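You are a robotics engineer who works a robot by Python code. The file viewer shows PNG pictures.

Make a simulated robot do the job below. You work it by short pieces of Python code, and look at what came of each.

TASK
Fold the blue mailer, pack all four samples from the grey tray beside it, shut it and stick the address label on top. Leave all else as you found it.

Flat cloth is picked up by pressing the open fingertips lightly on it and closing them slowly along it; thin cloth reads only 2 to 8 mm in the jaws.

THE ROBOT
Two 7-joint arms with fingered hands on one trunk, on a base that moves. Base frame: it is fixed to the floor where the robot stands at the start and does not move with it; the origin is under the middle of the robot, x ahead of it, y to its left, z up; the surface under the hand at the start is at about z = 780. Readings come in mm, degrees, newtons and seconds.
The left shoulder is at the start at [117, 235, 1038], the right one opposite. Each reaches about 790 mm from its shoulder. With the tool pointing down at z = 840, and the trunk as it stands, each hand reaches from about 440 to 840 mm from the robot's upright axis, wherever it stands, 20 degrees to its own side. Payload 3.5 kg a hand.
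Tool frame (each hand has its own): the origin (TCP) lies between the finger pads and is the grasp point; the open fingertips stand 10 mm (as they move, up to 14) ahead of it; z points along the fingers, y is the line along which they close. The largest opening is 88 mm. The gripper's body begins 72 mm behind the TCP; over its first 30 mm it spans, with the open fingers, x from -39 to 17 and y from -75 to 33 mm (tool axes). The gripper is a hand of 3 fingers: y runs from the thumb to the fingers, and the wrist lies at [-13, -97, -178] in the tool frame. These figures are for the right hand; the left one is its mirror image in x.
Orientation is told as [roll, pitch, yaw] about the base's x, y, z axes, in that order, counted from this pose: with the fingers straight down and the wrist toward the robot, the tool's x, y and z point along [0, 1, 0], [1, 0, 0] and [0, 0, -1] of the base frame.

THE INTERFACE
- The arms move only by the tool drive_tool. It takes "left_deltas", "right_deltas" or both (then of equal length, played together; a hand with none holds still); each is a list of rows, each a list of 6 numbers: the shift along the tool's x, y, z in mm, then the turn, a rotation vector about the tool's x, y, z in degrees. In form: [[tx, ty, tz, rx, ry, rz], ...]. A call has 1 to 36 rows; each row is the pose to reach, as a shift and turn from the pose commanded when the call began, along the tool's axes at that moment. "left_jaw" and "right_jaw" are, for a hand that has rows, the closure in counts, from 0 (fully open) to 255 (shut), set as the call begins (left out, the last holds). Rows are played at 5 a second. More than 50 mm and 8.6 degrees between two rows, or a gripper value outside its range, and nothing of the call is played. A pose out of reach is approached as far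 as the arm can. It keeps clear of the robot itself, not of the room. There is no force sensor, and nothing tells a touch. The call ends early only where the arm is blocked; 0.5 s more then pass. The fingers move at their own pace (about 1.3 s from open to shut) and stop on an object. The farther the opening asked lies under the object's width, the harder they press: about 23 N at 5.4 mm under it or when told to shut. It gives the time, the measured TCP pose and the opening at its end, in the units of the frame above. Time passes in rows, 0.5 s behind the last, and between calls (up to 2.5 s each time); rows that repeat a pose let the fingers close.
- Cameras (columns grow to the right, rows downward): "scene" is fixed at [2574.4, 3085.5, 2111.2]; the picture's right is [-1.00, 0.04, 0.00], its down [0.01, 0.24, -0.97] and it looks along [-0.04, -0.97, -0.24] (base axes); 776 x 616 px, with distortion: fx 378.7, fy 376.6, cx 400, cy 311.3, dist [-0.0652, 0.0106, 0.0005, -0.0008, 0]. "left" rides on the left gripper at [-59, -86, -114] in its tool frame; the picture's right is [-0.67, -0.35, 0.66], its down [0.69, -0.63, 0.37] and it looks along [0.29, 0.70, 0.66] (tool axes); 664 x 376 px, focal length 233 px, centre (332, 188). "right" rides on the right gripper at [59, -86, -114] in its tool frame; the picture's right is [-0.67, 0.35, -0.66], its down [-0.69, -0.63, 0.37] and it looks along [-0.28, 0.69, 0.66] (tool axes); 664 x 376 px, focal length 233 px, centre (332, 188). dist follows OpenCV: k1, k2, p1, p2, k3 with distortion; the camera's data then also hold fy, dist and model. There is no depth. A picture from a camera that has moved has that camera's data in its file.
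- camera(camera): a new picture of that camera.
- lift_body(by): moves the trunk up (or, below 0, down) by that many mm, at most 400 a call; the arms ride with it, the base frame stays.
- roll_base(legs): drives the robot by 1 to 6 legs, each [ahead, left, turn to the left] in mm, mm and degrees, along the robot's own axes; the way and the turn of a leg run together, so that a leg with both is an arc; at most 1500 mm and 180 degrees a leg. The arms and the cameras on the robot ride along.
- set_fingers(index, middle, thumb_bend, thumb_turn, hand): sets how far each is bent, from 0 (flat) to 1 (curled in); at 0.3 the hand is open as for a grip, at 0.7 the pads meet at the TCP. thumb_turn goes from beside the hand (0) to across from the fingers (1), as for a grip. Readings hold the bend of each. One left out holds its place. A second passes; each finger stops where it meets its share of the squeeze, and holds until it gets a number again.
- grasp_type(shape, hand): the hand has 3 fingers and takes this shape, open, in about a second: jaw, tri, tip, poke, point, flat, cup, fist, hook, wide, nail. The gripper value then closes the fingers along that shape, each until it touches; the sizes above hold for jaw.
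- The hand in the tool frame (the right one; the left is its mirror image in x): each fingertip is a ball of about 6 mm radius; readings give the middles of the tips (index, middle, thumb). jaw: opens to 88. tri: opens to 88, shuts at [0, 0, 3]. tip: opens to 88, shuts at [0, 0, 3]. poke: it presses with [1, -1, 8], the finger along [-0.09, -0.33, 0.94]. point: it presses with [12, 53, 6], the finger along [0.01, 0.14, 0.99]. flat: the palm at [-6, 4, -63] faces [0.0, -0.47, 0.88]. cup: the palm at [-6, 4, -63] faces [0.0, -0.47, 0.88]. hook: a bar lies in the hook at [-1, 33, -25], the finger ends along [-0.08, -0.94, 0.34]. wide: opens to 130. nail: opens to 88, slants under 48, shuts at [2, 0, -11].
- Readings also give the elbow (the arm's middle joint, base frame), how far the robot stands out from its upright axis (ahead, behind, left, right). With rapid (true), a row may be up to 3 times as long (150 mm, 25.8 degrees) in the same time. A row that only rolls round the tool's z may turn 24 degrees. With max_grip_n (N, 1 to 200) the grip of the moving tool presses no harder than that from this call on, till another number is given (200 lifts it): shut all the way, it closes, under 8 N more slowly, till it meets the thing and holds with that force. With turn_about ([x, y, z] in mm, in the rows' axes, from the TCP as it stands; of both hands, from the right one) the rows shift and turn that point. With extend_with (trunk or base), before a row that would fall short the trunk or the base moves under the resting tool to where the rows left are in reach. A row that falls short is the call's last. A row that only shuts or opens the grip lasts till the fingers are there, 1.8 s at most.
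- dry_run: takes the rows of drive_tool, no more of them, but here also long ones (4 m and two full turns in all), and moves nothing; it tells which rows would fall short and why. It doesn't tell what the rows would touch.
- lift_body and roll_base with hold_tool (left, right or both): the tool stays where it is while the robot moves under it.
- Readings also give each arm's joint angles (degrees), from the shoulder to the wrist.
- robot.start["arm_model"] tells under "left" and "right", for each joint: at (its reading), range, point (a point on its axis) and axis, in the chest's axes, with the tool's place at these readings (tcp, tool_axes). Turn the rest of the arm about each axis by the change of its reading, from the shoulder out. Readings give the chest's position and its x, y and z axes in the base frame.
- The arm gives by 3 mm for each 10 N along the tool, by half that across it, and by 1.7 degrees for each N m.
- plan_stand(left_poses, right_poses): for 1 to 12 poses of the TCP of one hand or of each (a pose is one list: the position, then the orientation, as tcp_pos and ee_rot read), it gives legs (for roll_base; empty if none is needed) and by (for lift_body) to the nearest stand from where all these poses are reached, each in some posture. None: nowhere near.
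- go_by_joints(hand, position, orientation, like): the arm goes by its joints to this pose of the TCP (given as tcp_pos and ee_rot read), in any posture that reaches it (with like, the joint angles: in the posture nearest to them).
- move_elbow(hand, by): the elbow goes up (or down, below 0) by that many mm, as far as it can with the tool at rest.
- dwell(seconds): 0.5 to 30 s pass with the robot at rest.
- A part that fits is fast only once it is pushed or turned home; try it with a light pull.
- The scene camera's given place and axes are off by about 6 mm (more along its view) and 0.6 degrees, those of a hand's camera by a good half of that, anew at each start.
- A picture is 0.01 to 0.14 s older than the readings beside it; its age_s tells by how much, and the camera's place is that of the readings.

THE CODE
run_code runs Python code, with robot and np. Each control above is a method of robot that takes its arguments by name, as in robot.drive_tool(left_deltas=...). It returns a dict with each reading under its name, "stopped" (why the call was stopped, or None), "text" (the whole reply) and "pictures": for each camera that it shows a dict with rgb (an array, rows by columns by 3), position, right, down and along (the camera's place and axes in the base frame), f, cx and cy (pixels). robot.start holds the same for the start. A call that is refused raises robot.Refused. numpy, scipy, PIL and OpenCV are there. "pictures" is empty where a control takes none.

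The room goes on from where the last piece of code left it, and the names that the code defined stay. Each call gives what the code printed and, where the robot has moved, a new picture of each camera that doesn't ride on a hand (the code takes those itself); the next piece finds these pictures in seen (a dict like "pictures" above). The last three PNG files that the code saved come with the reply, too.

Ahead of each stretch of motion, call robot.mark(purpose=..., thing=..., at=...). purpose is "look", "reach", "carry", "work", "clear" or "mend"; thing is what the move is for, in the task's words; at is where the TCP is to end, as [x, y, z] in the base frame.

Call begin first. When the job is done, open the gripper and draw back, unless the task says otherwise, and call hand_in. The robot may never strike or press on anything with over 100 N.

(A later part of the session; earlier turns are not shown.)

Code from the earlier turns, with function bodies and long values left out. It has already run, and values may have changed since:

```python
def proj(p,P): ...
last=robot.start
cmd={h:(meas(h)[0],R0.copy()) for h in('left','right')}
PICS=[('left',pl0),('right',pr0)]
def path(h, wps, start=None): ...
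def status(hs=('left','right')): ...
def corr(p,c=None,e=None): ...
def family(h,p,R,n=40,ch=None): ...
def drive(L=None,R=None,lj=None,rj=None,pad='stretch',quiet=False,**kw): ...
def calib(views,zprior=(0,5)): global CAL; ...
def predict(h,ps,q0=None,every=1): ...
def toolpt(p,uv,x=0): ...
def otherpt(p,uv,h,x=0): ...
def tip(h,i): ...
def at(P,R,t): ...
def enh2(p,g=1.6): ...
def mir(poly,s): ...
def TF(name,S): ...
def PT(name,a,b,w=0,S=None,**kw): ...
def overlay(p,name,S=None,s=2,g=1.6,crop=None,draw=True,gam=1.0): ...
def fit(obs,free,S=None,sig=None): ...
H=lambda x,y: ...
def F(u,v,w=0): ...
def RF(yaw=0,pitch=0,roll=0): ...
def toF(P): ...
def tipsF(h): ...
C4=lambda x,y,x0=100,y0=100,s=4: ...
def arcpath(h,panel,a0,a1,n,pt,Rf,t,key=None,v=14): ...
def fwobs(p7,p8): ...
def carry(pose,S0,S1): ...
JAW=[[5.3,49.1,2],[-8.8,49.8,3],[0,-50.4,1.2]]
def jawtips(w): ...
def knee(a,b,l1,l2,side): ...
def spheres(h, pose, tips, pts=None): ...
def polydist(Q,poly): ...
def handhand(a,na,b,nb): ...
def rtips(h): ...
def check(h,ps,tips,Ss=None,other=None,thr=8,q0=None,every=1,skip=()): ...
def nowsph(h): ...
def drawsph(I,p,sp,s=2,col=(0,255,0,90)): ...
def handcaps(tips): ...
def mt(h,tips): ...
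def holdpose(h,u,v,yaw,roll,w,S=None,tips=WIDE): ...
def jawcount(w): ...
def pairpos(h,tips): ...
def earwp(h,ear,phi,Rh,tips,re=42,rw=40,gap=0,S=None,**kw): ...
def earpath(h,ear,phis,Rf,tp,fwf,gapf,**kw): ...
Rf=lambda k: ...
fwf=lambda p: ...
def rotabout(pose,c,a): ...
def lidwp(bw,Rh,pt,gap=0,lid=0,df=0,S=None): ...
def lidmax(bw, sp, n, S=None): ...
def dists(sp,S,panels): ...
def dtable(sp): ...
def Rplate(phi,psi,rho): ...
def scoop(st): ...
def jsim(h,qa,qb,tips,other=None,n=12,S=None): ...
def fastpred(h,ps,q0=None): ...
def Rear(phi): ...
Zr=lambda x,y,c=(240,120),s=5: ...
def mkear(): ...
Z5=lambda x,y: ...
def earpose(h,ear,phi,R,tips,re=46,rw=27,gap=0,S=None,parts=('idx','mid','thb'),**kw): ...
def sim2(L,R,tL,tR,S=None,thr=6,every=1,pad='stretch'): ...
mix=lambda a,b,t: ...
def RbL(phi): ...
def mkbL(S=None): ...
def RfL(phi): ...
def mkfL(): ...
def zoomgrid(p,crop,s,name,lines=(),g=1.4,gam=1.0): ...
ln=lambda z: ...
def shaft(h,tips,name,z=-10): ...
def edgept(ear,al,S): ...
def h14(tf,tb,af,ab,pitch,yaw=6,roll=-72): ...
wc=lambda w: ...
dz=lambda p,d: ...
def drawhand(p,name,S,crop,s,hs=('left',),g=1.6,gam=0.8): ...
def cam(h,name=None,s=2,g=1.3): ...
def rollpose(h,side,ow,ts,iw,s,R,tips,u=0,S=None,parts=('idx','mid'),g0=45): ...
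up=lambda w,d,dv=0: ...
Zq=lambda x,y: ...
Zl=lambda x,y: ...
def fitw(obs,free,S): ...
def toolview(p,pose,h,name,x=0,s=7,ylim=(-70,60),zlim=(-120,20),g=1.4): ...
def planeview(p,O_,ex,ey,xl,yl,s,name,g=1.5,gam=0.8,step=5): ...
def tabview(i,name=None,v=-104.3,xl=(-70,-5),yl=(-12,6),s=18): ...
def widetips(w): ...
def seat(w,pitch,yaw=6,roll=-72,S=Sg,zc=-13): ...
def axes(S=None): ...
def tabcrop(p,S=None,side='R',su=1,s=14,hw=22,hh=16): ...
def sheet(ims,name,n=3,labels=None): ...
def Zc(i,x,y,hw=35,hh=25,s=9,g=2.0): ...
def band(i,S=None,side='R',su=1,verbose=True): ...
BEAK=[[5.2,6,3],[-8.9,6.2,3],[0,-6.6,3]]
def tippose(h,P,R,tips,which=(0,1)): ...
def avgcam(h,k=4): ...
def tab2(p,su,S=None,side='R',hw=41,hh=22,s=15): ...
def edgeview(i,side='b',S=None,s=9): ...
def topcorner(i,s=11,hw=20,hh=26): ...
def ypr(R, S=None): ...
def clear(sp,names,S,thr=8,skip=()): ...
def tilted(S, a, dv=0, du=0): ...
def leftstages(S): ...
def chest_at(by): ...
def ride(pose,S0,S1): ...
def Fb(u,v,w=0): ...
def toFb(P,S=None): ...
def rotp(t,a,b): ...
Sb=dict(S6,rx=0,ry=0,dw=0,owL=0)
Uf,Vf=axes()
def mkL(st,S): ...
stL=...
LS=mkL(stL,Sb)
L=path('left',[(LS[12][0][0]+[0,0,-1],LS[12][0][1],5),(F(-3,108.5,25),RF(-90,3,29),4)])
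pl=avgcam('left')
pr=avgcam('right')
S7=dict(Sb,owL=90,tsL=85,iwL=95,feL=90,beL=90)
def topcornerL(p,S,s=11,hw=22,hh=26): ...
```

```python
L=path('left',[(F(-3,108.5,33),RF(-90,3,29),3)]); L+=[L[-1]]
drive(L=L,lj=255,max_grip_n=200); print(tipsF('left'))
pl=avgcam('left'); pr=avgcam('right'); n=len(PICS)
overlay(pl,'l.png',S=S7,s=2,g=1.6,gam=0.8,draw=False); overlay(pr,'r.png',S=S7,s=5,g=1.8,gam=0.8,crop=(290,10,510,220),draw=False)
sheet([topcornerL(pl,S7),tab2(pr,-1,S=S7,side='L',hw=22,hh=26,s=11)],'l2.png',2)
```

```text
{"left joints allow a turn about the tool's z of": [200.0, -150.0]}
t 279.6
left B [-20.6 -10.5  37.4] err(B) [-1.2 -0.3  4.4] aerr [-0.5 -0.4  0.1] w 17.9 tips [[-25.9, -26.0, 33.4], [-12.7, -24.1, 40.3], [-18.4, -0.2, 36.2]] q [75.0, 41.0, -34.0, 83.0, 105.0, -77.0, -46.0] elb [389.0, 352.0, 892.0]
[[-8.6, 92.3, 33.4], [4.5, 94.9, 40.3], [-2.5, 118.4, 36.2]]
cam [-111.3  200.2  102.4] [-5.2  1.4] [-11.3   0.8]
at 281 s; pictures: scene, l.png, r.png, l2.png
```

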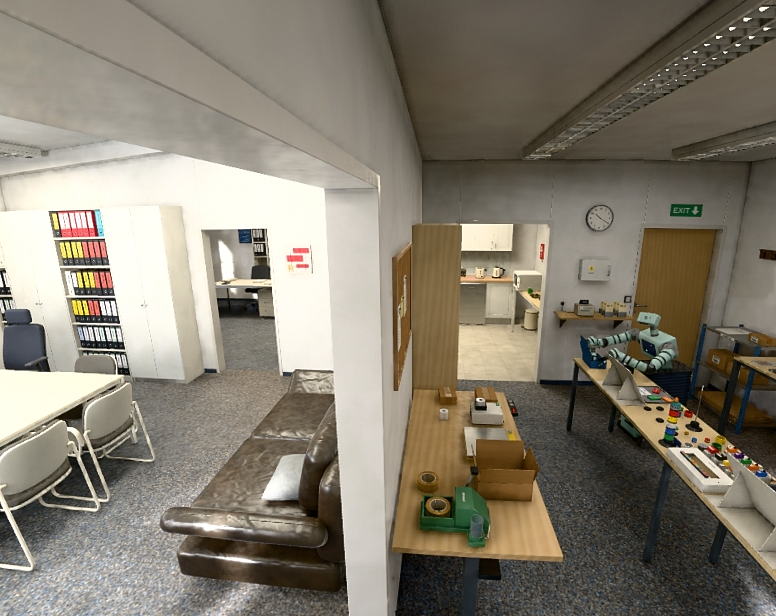

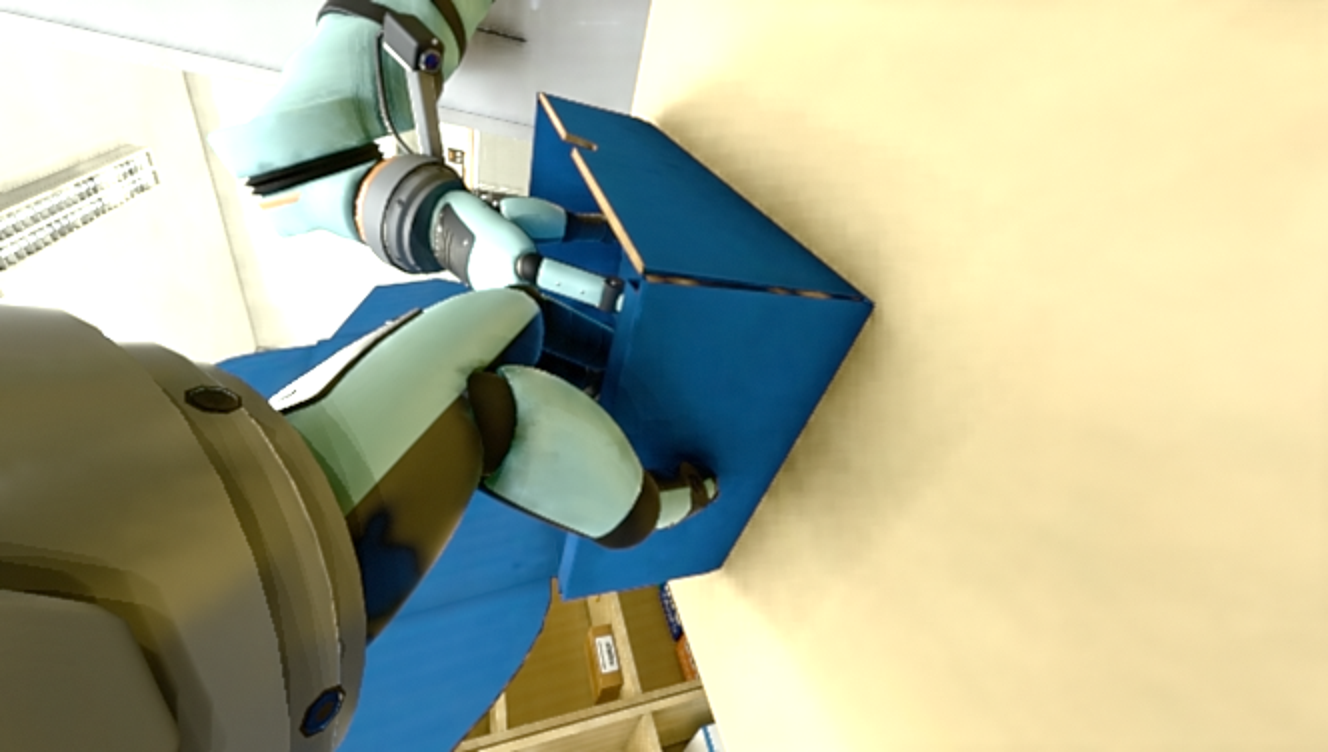

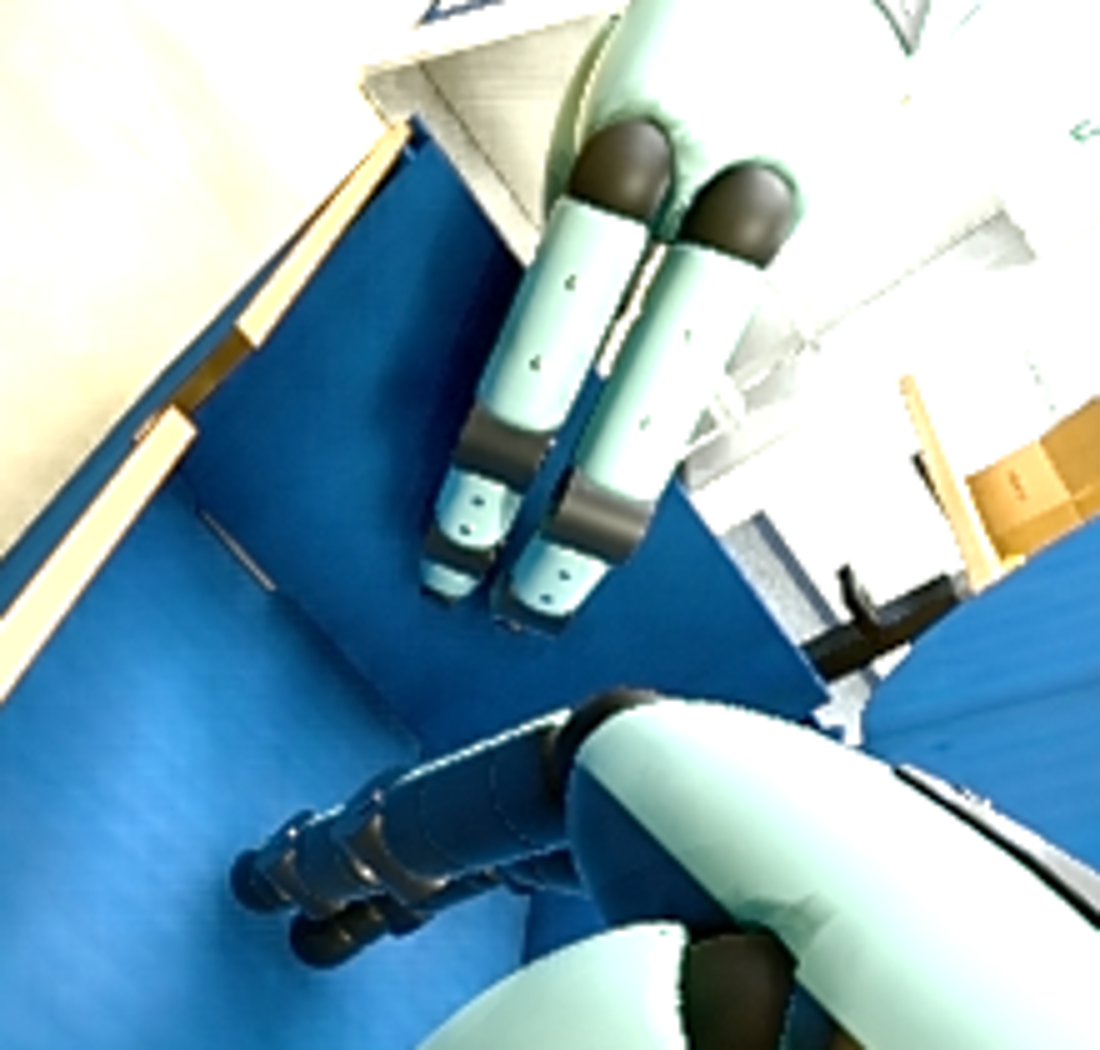

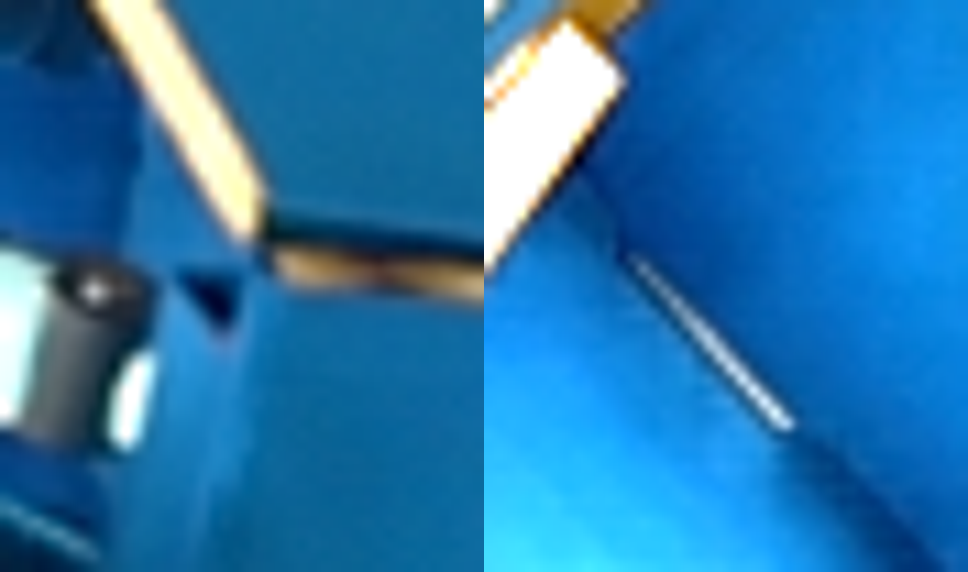

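```python
L=path('left',[(F(-3,109.5,39),RF(-90,2,29),3)]); L+=[L[-1]]
drive(L=L); print(tipsF('left'),last['left_bend'])
pl=avgcam('left',2); pr=avgcam('right',2); n=len(PICS)
overlay(pr,'r.png',S=S7,s=5,g=1.8,gam=0.8,crop=(290,10,510,220),draw=False)
sheet([topcornerL(pl,S7),tab2(pr,-1,S=S7,side='L',hw=22,hh=26,s=11)],'l2.png',2)
```

```text
{"left joints allow a turn about the tool's z of": [200.0, -150.0]}
t 284.2
left B [-20.3  -8.5  36.9] err(B) [-0.9  0.6 -2.1] aerr [-0.2 -0.5 -0.3] w 9.4 tips [[-24.3, -17.9, 33.7], [-11.2, -19.5, 39.0], [-19.0, -1.8, 35.4]] q [76.0, 41.0, -35.0, 83.0, 105.0, -78.0, -45.0] elb [389.0, 351.0, 898.0]
[[-7.5, 100.5, 33.7], [5.7, 99.6, 39.0], [-3.0, 116.8, 35.4]] [0.69, 0.67, 0.66, 1.0]
cam [-111.   202.1  104.8] [-5.4  1.6] [-11.3   1. ]
at 285 s; pictures: scene, r.png, l2.png
```

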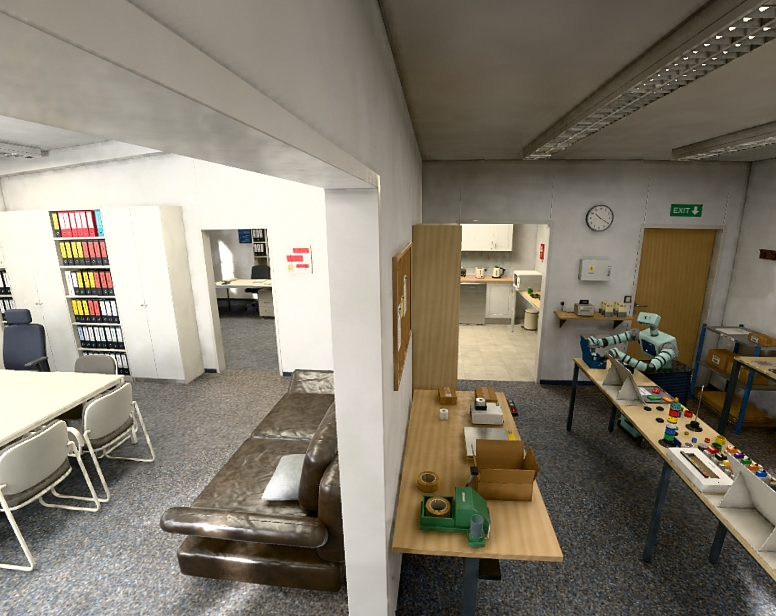

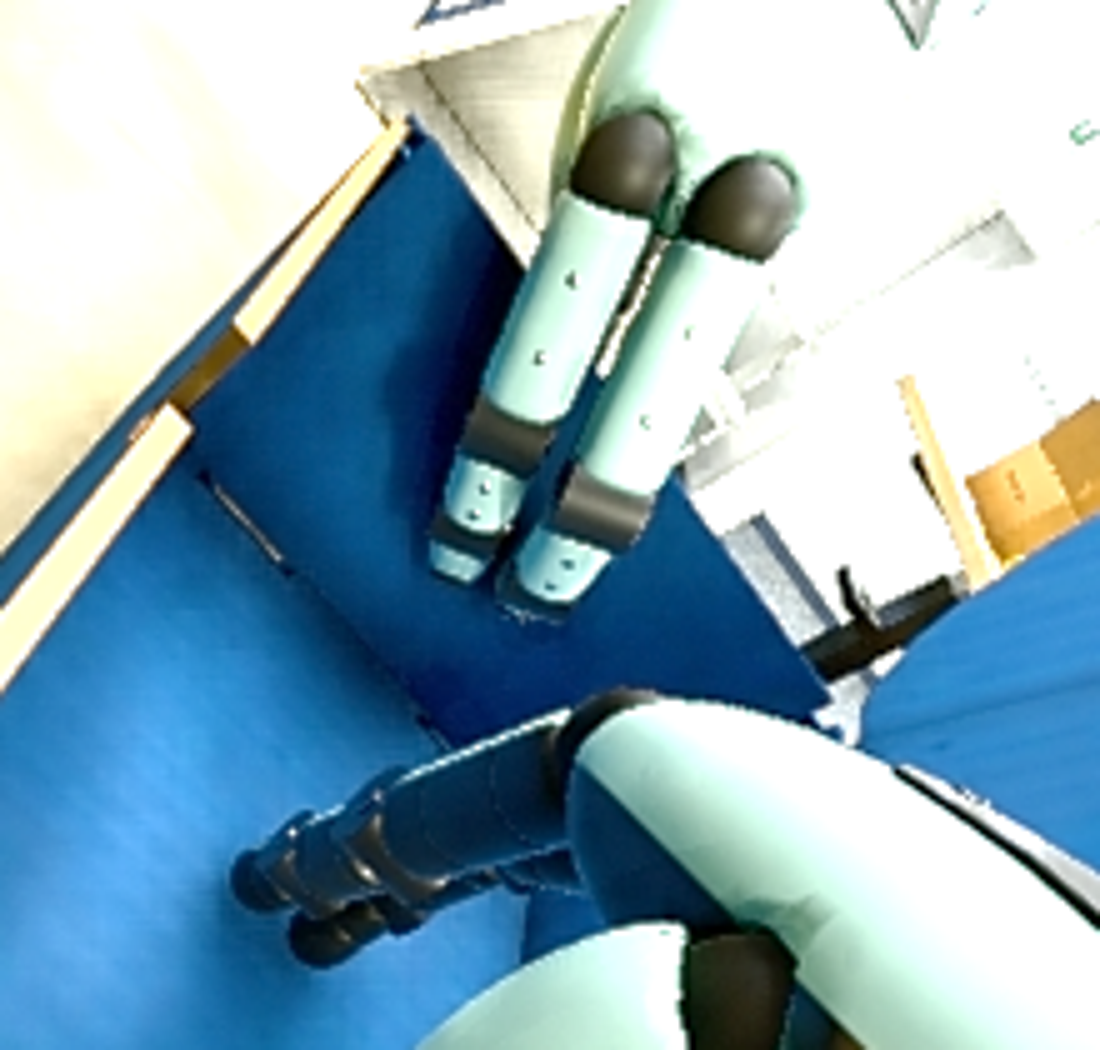

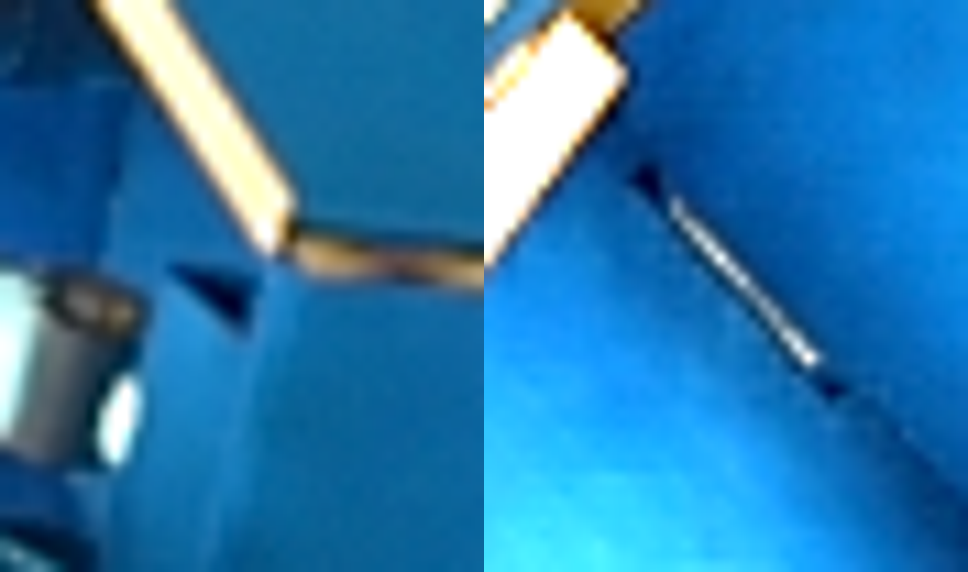

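```python
S7=dict(Sb,owL=90,tsL=75,iwL=106,feL=90,beL=90,lid=-14)
Rt=RF(76,31,3); G=tippose('right',F(40,105,81),Rt,BEAK)
p0=cmd['right'][0]
Rr=path('right',[(p0+[0,0,45],None,25),(F(10,10,100),RF(82,14,1),35),(G[0]+[0,0,14]-Vf*14,Rt,30),(G[0],Rt,8)])
check('right',Rr,lambda i: JAW if i<2 else (jawtips(40) if i<4 else BEAK),S7,other=nowsph('left'),thr=12)
L=path('left',[(F(-3,109,31),RF(-90,2,29),4)])
```

```text
0 [78, 37, -33, 76, 108, -94, -6]  ez 897 {} (49.3, 'idx', 'mid')
1 [80, 38, -33, 76, 110, -96, -3]  ez 909 {} (48.2, 'idx', 'mid')
2 [81, 37, -29, 75, 110, -92, -4]  ez 912 {} (44.7, 'idx', 'palm')
3 [82, 35, -27, 74, 109, -87, -4]  ez 913 {} (41.7, 'idx', 'palm')
4 [81, 31, -25, 72, 105, -81, -8]  ez 901 {} (39.4, 'idx', 'mid')
5 [80, 27, -23, 69, 102, -74, -12]  ez 890 {} (30.4, 'idx', 'mid')
6 [79, 23, -20, 66, 99, -68, -18]  ez 881 {} (33.9, 'thb', 'mid')
7 [79, 22, -21, 65, 99, -67, -18]  ez 880 {} (30.3, 'thb', 'mid')
8 [79, 22, -21, 64, 98, -66, -19]  ez 878 {'thb-tsL': 11.1, 'idx-tsL': 9.8, 'mid-tsL': 10.2, 'thb-iwL': 11.1, 'idx-iwL': 9.8, 'mid-iwL': 10.2} (26.9, 'thb', 'mid')
9 [79, 21, -21, 63, 98, -66, -20]  ez 877 {'thb-beL': 10.4, 'idx-beL': 10.5, 'mid-beL': 9.6, 'thb-owL': 10.6, 'idx-owL': 7.2, 'mid-owL': 7.9, 'thb-tsL': 4.7, 'idx-tsL': 4.7, 'mid-tsL': 4.4, 'thb-iwL': 4.7, 'idx-iwL': 4.7, 'mid-iwL': 4.4} (24.1, 'thb', 'mid')
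at 285 s; pictures: none, as the robot has not moved
```

```python
robot.mark(purpose='reach',thing='blue mailer: top of the left side wall',at=G[0].round().tolist())
drive(L=L,R=Rr[:2],quiet=True)
drive(R=Rr[2:],rj=250); print(tipsF('right'),last['right_fingertips']); status(['left'])
pl=avgcam('left',2); pr=avgcam('right',2); n=len(PICS)
overlay(pr,'r.png',S=S7,s=2,g=1.8,gam=0.8)
sheet([topcornerL(pl,S7),tab2(pr,-1,S=S7,side='L',hw=22,hh=26,s=11)],'l2.png',2)
```

```text
{"left joints allow a turn about the tool's z of": [200.0, -150.0], "right joints allow a turn about the tool's z of": [130.0, -60.0]}
{"right joints allow a turn about the tool's z of": [150.0, -40.0]}
t 288.6
right B [ 18.9 -20.7  79.3] err(B) [-0.8  1.2 -1.2] aerr [ 0.1 -0.3  0.1] w 52.8 tips [[26.9, 21.7, 102.3], [33.4, -1.6, 87.6], [12.5, -42.0, 62.7]] q [78.0, 21.0, -20.0, 66.0, 97.0, -66.0, -18.0] elb [403.0, -256.0, 874.0]
[[41.6, 142.7, 102.3], [49.3, 119.7, 87.6], [30.6, 78.3, 62.7]] [[4.4, 48.6, 2.8], [-8.6, 23.5, 4.1], [-0.2, -27.6, 2.7]]
left B [-20.2  -9.2  33.6] err(B) [-0.8  0.4  2.6] aerr [-0.4 -0.4 -0.1] w 8.8 tips [[-25.2, -19.3, 30.2], [-11.1, -20.1, 35.7], [-17.2, -3.3, 34.2]] q [76.0, 41.0, -35.0, 84.0, 104.0, -77.0, -45.0] elb [392.0, 349.0, 892.0]
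cam [-112.1  200.2  102.7] [-5.2  1.4] [-11.3   0.8]
at 290 s; pictures: scene, r.png, l2.png
```

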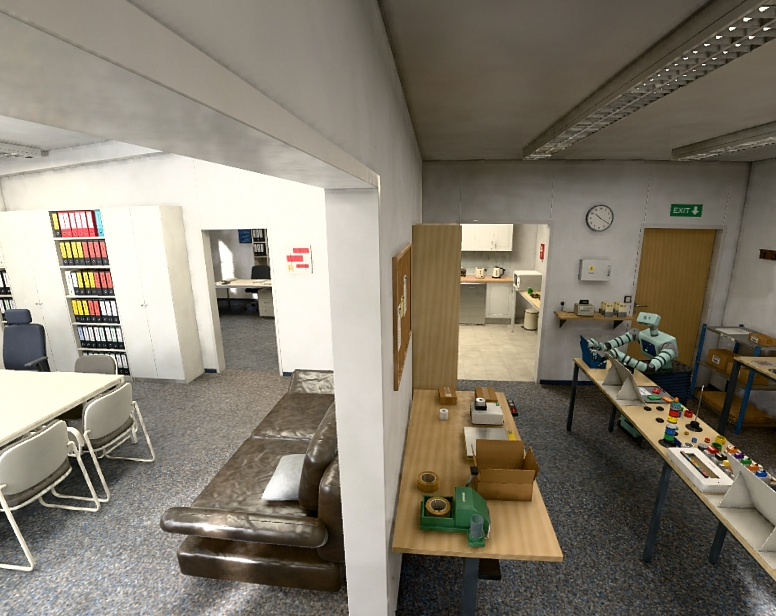

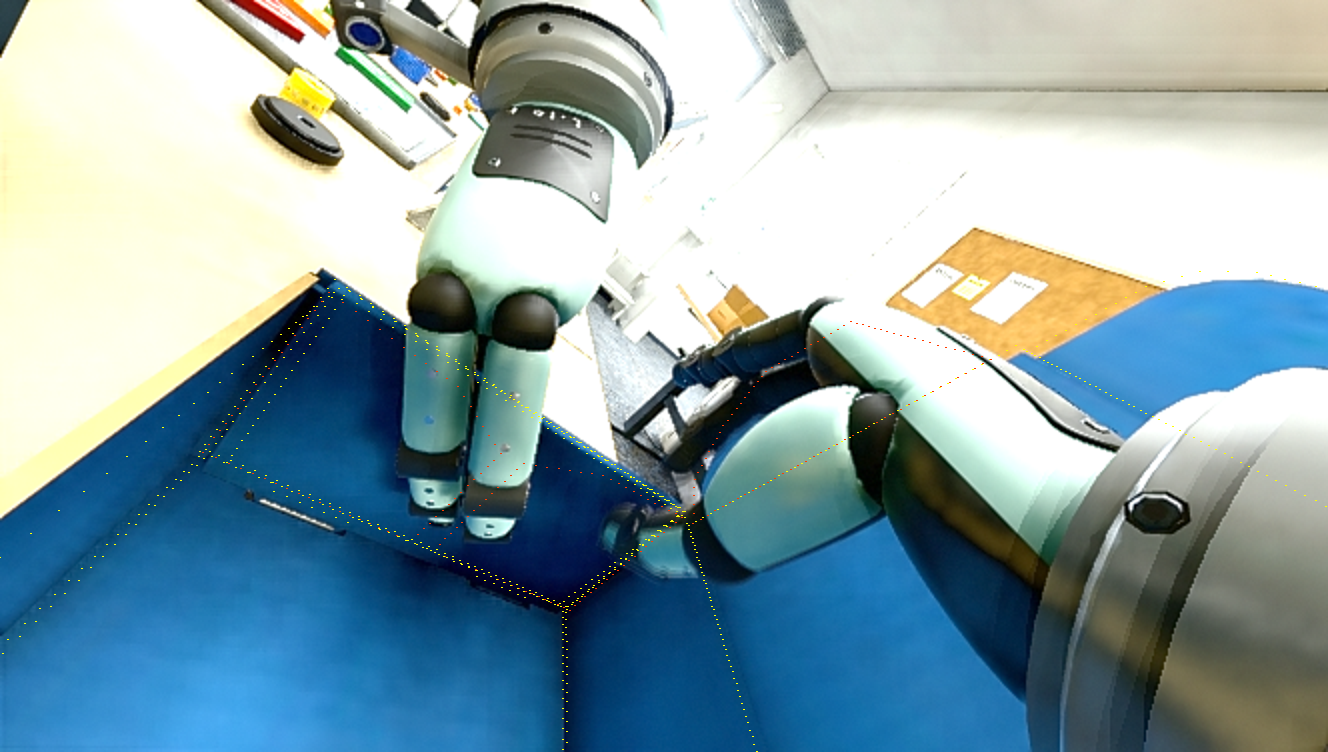

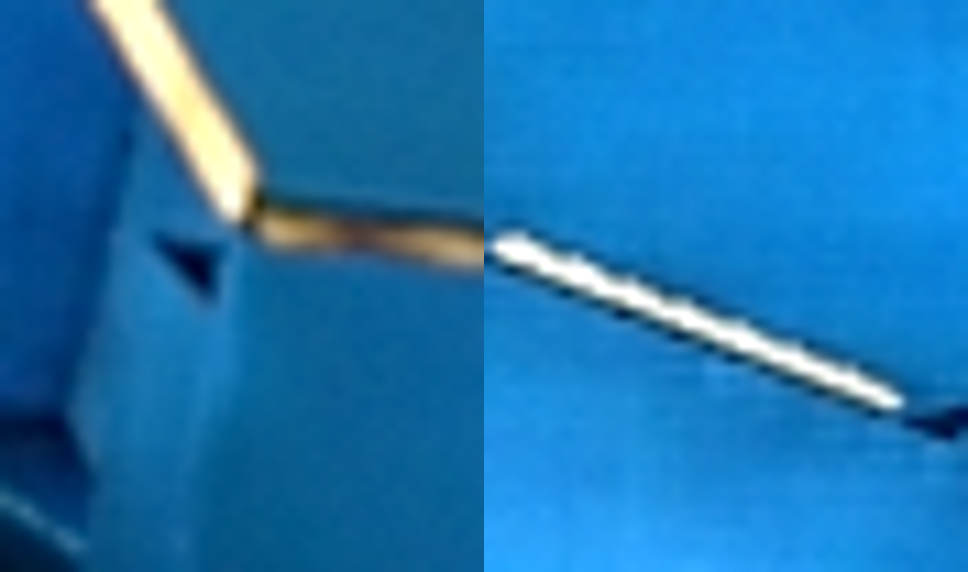

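```python
Rr=[(G[0]+[0,0,2],Rt)]*3
drive(R=Rr,rj=255,max_grip_n=200); print(tipsF('right'),last['right_fingertips'],last['right_bend'])
pr=cam('right'); overlay(pr,'r.png',S=S7,s=2,g=1.8,gam=0.8,draw=False)
```

```text
{"right joints allow a turn about the tool's z of": [150.0, -40.0]}
t 292.7
right B [ 18.6 -20.3  82.5] err(B) [-1.1  1.6 -0. ] aerr [-0.  -0.3  0.1] w 0.2 tips [[18.2, -6.0, 87.5], [28.2, -18.4, 80.3], [17.6, -22.6, 78.5]] q [78.0, 21.0, -21.0, 66.0, 97.0, -66.0, -18.0] elb [404.0, -259.0, 873.0]
[[34.4, 114.5, 87.5], [45.0, 102.7, 80.3], [34.7, 98.0, 78.5]] [[4.4, 14.2, 2.9], [-8.8, 2.8, 3.9], [0.2, -4.2, 2.2]] [0.62, 0.71, 0.7, 1.0]
at 293 s; pictures: scene, r.png
```

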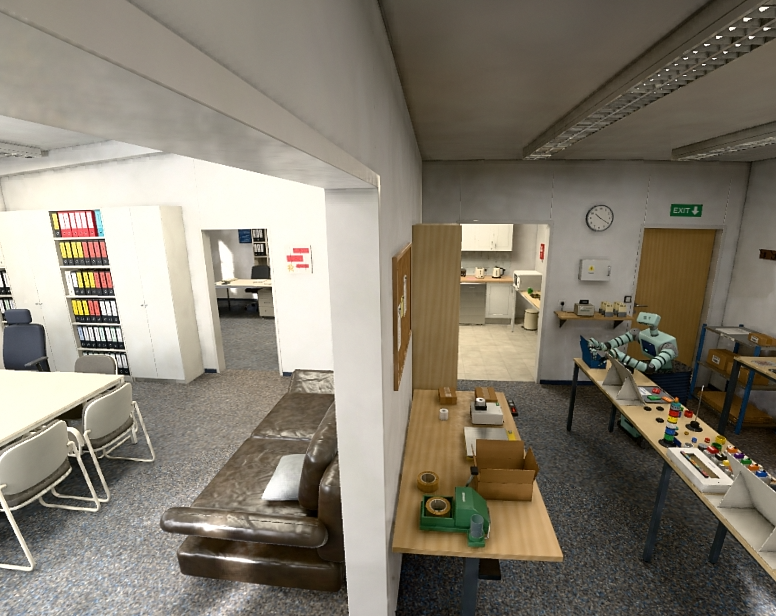

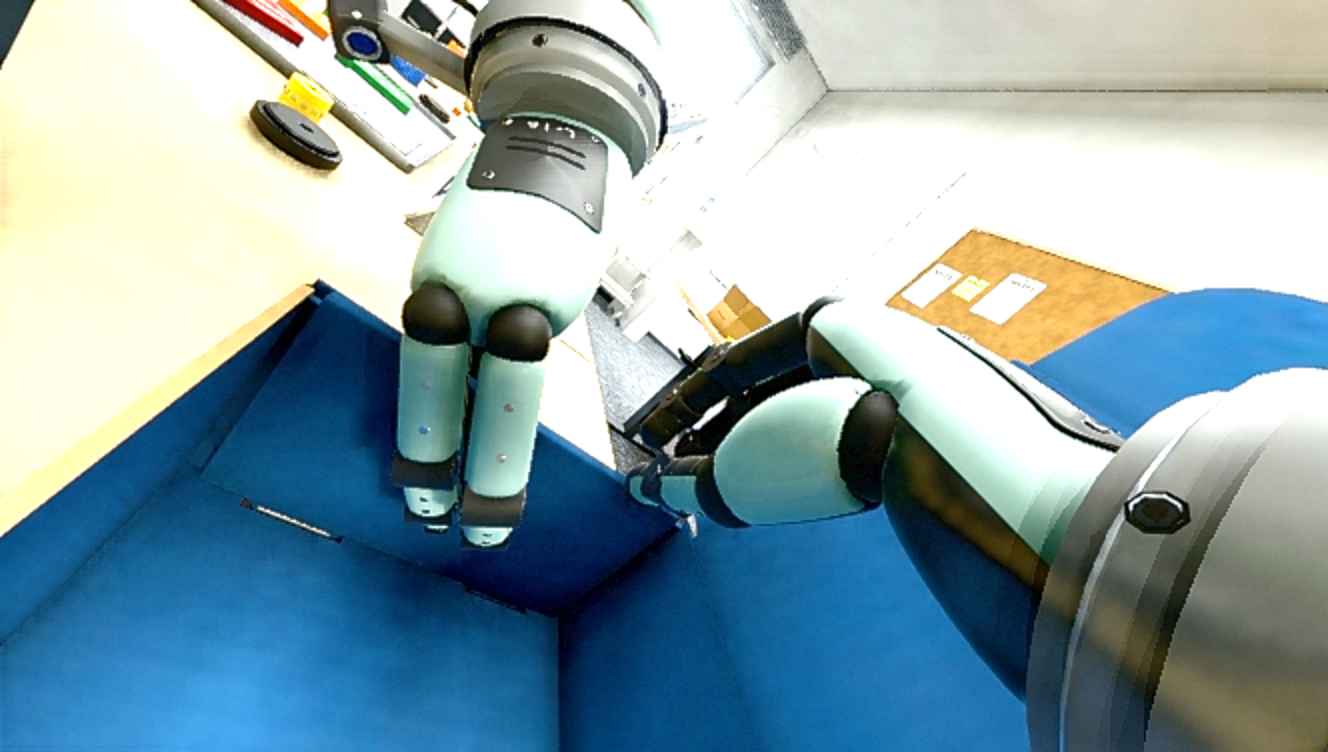

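```python
p0=cmd['right'][0]; pRhover=(p0+Vf*3.5,Rt)
Rr=path('right',[(p0+Vf*3.5+[0,0,-1],None,4),(p0+Vf*3.5+[0,0,-19],None,3.6)]); Rr+=[Rr[-1]]
L=path('left',[(F(-3,109,29),RF(-90,2,29),4)])
robot.mark(purpose='work',thing='blue mailer: press the left wall tabs home',at=(p0+Vf*3.5+[0,0,-6]).round().tolist())
drive(R=Rr,L=L); print(tipsF('right'),last['right_fingertips'])
pl=avgcam('left',2); pr=avgcam('right',2); n=len(PICS)
overlay(pr,'r.png',S=S7,s=4,g=1.8,gam=0.8,crop=(80,120,400,330),draw=False)
sheet([topcornerL(pl,S7),tab2(pr,-1,S=S7,side='L',hw=34,hh=26,s=11).resize((484,370))],'l2.png',2)
tab2(pr,-1,S=S7,side='L').save('r2.png')
```

```text
{"left joints allow a turn about the tool's z of": [200.0, -150.0], "right joints allow a turn about the tool's z of": [150.0, -30.0]}
t 294.3
left B [-20.7  -9.7  34. ] err(B) [-1.2 -0.   5. ] aerr [-0.1 -0.4 -0.1] w 9.2 tips [[-24.6, -20.0, 29.4], [-12.1, -20.0, 36.9], [-19.5, -4.3, 33.1]] q [76.0, 40.0, -35.0, 82.0, 105.0, -77.0, -46.0] elb [394.0, 349.0, 895.0]
right B [ 17.4 -18.5  75.9] err(B) [-2.4 -0.1 12.4] aerr [ 0.5 -1.1  0.1] w 0.2 tips [[14.9, -11.0, 76.9], [29.2, -16.0, 75.5], [18.6, -17.0, 74.5]] q [78.0, 20.0, -20.0, 65.0, 96.0, -65.0, -21.0] elb [402.0, -253.0, 870.0]
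[[31.4, 109.4, 76.9], [45.9, 105.2, 75.5], [35.4, 103.6, 74.5]] [[4.4, 6.0, 2.7], [-10.7, 4.6, 3.0], [-0.8, 0.7, 2.1]]
cam [-112.2  201.7  103.3] [-5.2  1.4] [-11.2   0.9]
at 294 s; pictures: scene, r.png, l2.png, r2.png
```

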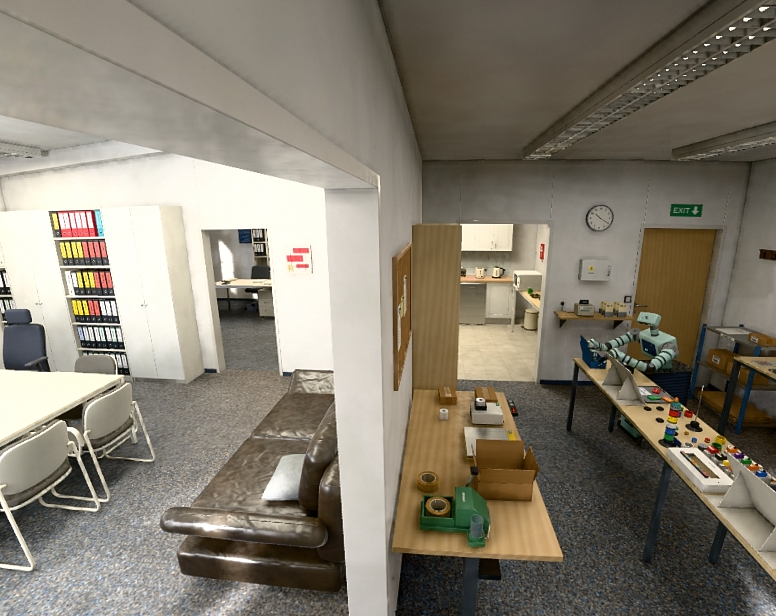

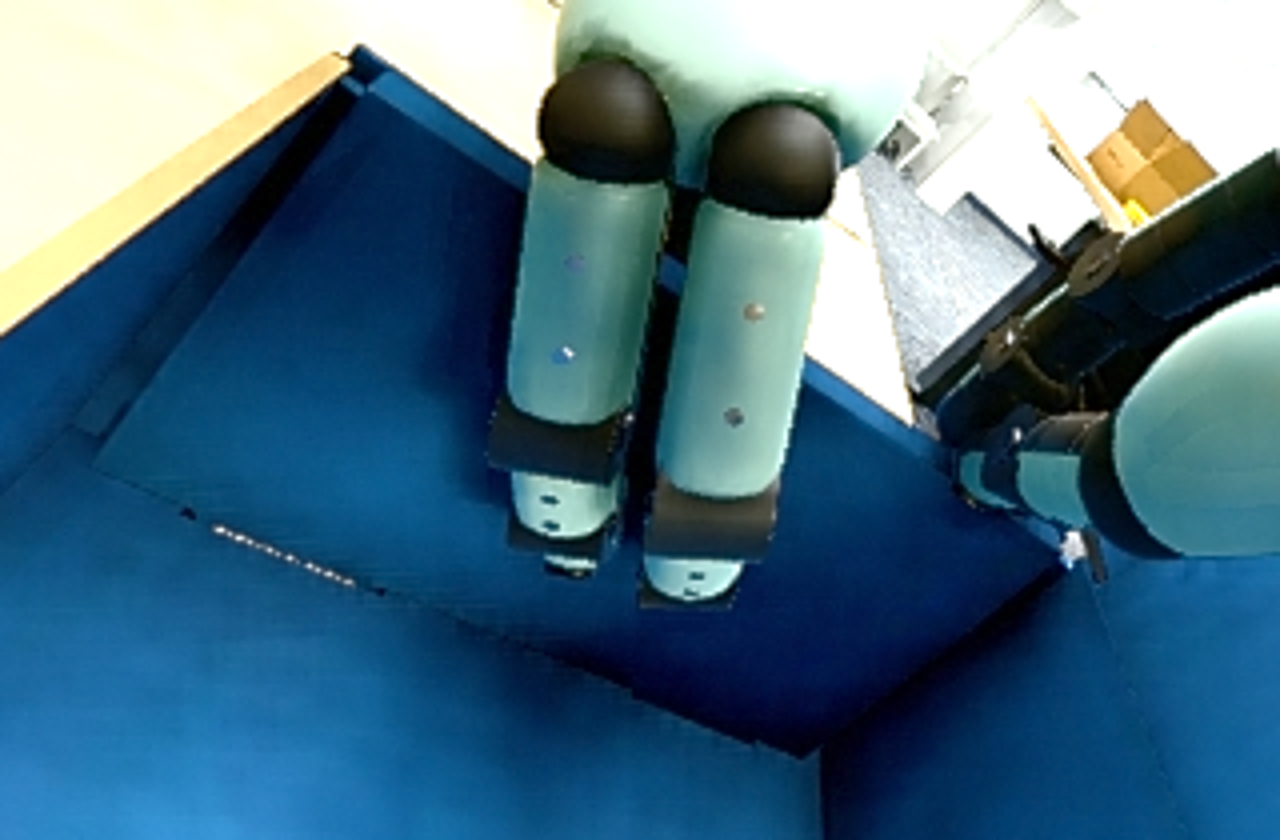

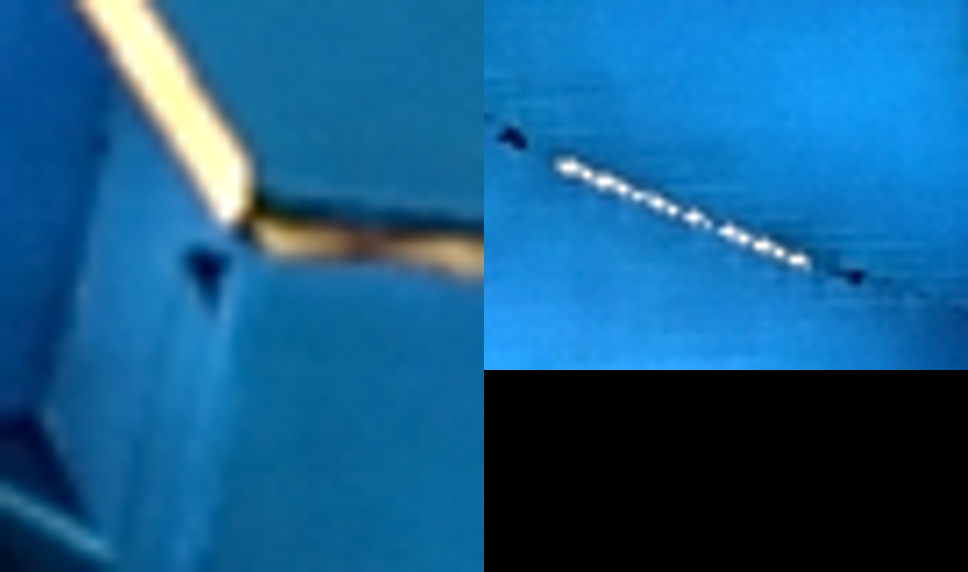

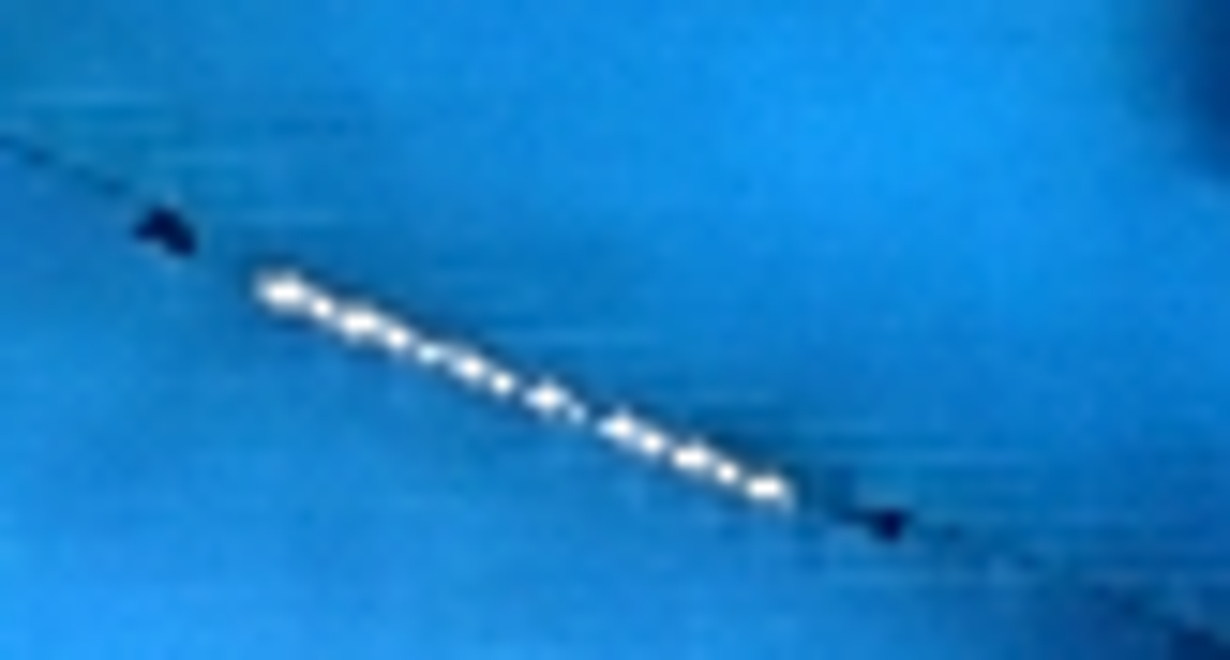

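```python
robot.mark(purpose='clear',thing='blue mailer: let go of the left wall',at=F(-3,104,36).round().tolist())
L=[cmd['left']]+path('left',[(F(-3,104,36),RF(-90,2,29),4)])
Rr=[cmd['right']]*3+path('right',[(pRhover[0]+[0,0,4],Rt,6)])
drive(L=L,R=Rr,lj=wc(26),pad='hold'); print(tipsF('left'))
pl=avgcam('left',2); pr=avgcam('right',2); n=len(PICS)
overlay(pr,'r.png',S=S7,s=4,g=1.8,gam=0.8,crop=(80,120,400,330),draw=False)
overlay(pl,'l.png',S=S7,s=2,g=1.6,gam=0.8,draw=False)
tab2(pr,-1,S=S7,side='L').save('r2.png')
```

```text
{"left joints allow a turn about the tool's z of": [200.0, -150.0], "right joints allow a turn about the tool's z of": [150.0, -40.0]}
t 297.8
left B [-20.3 -15.1  37.1] err(B) [-0.6 -0.4  1.1] aerr [-0.1 -0.3 -0.1] w 25.5 tips [[-23.9, -34.4, 32.5], [-11.3, -34.5, 38.7], [-19.3, 5.1, 34.6]] q [76.0, 40.0, -36.0, 84.0, 104.0, -77.0, -44.0] elb [393.0, 346.0, 899.0]
right B [ 18.5 -17.4  86.4] err(B) [-1.4  1.  -0.1] aerr [ 0.  -0.2  0.1] w 0.2 tips [[14.8, -10.2, 86.4], [28.4, -16.6, 84.4], [19.7, -16.4, 86.8]] q [79.0, 21.0, -21.0, 66.0, 96.0, -66.0, -17.0] elb [405.0, -255.0, 874.0]
[[-6.2, 84.1, 32.5], [6.4, 84.5, 38.7], [-3.7, 123.7, 34.6]]
at 298 s; pictures: scene, r.png, l.png, r2.png
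```

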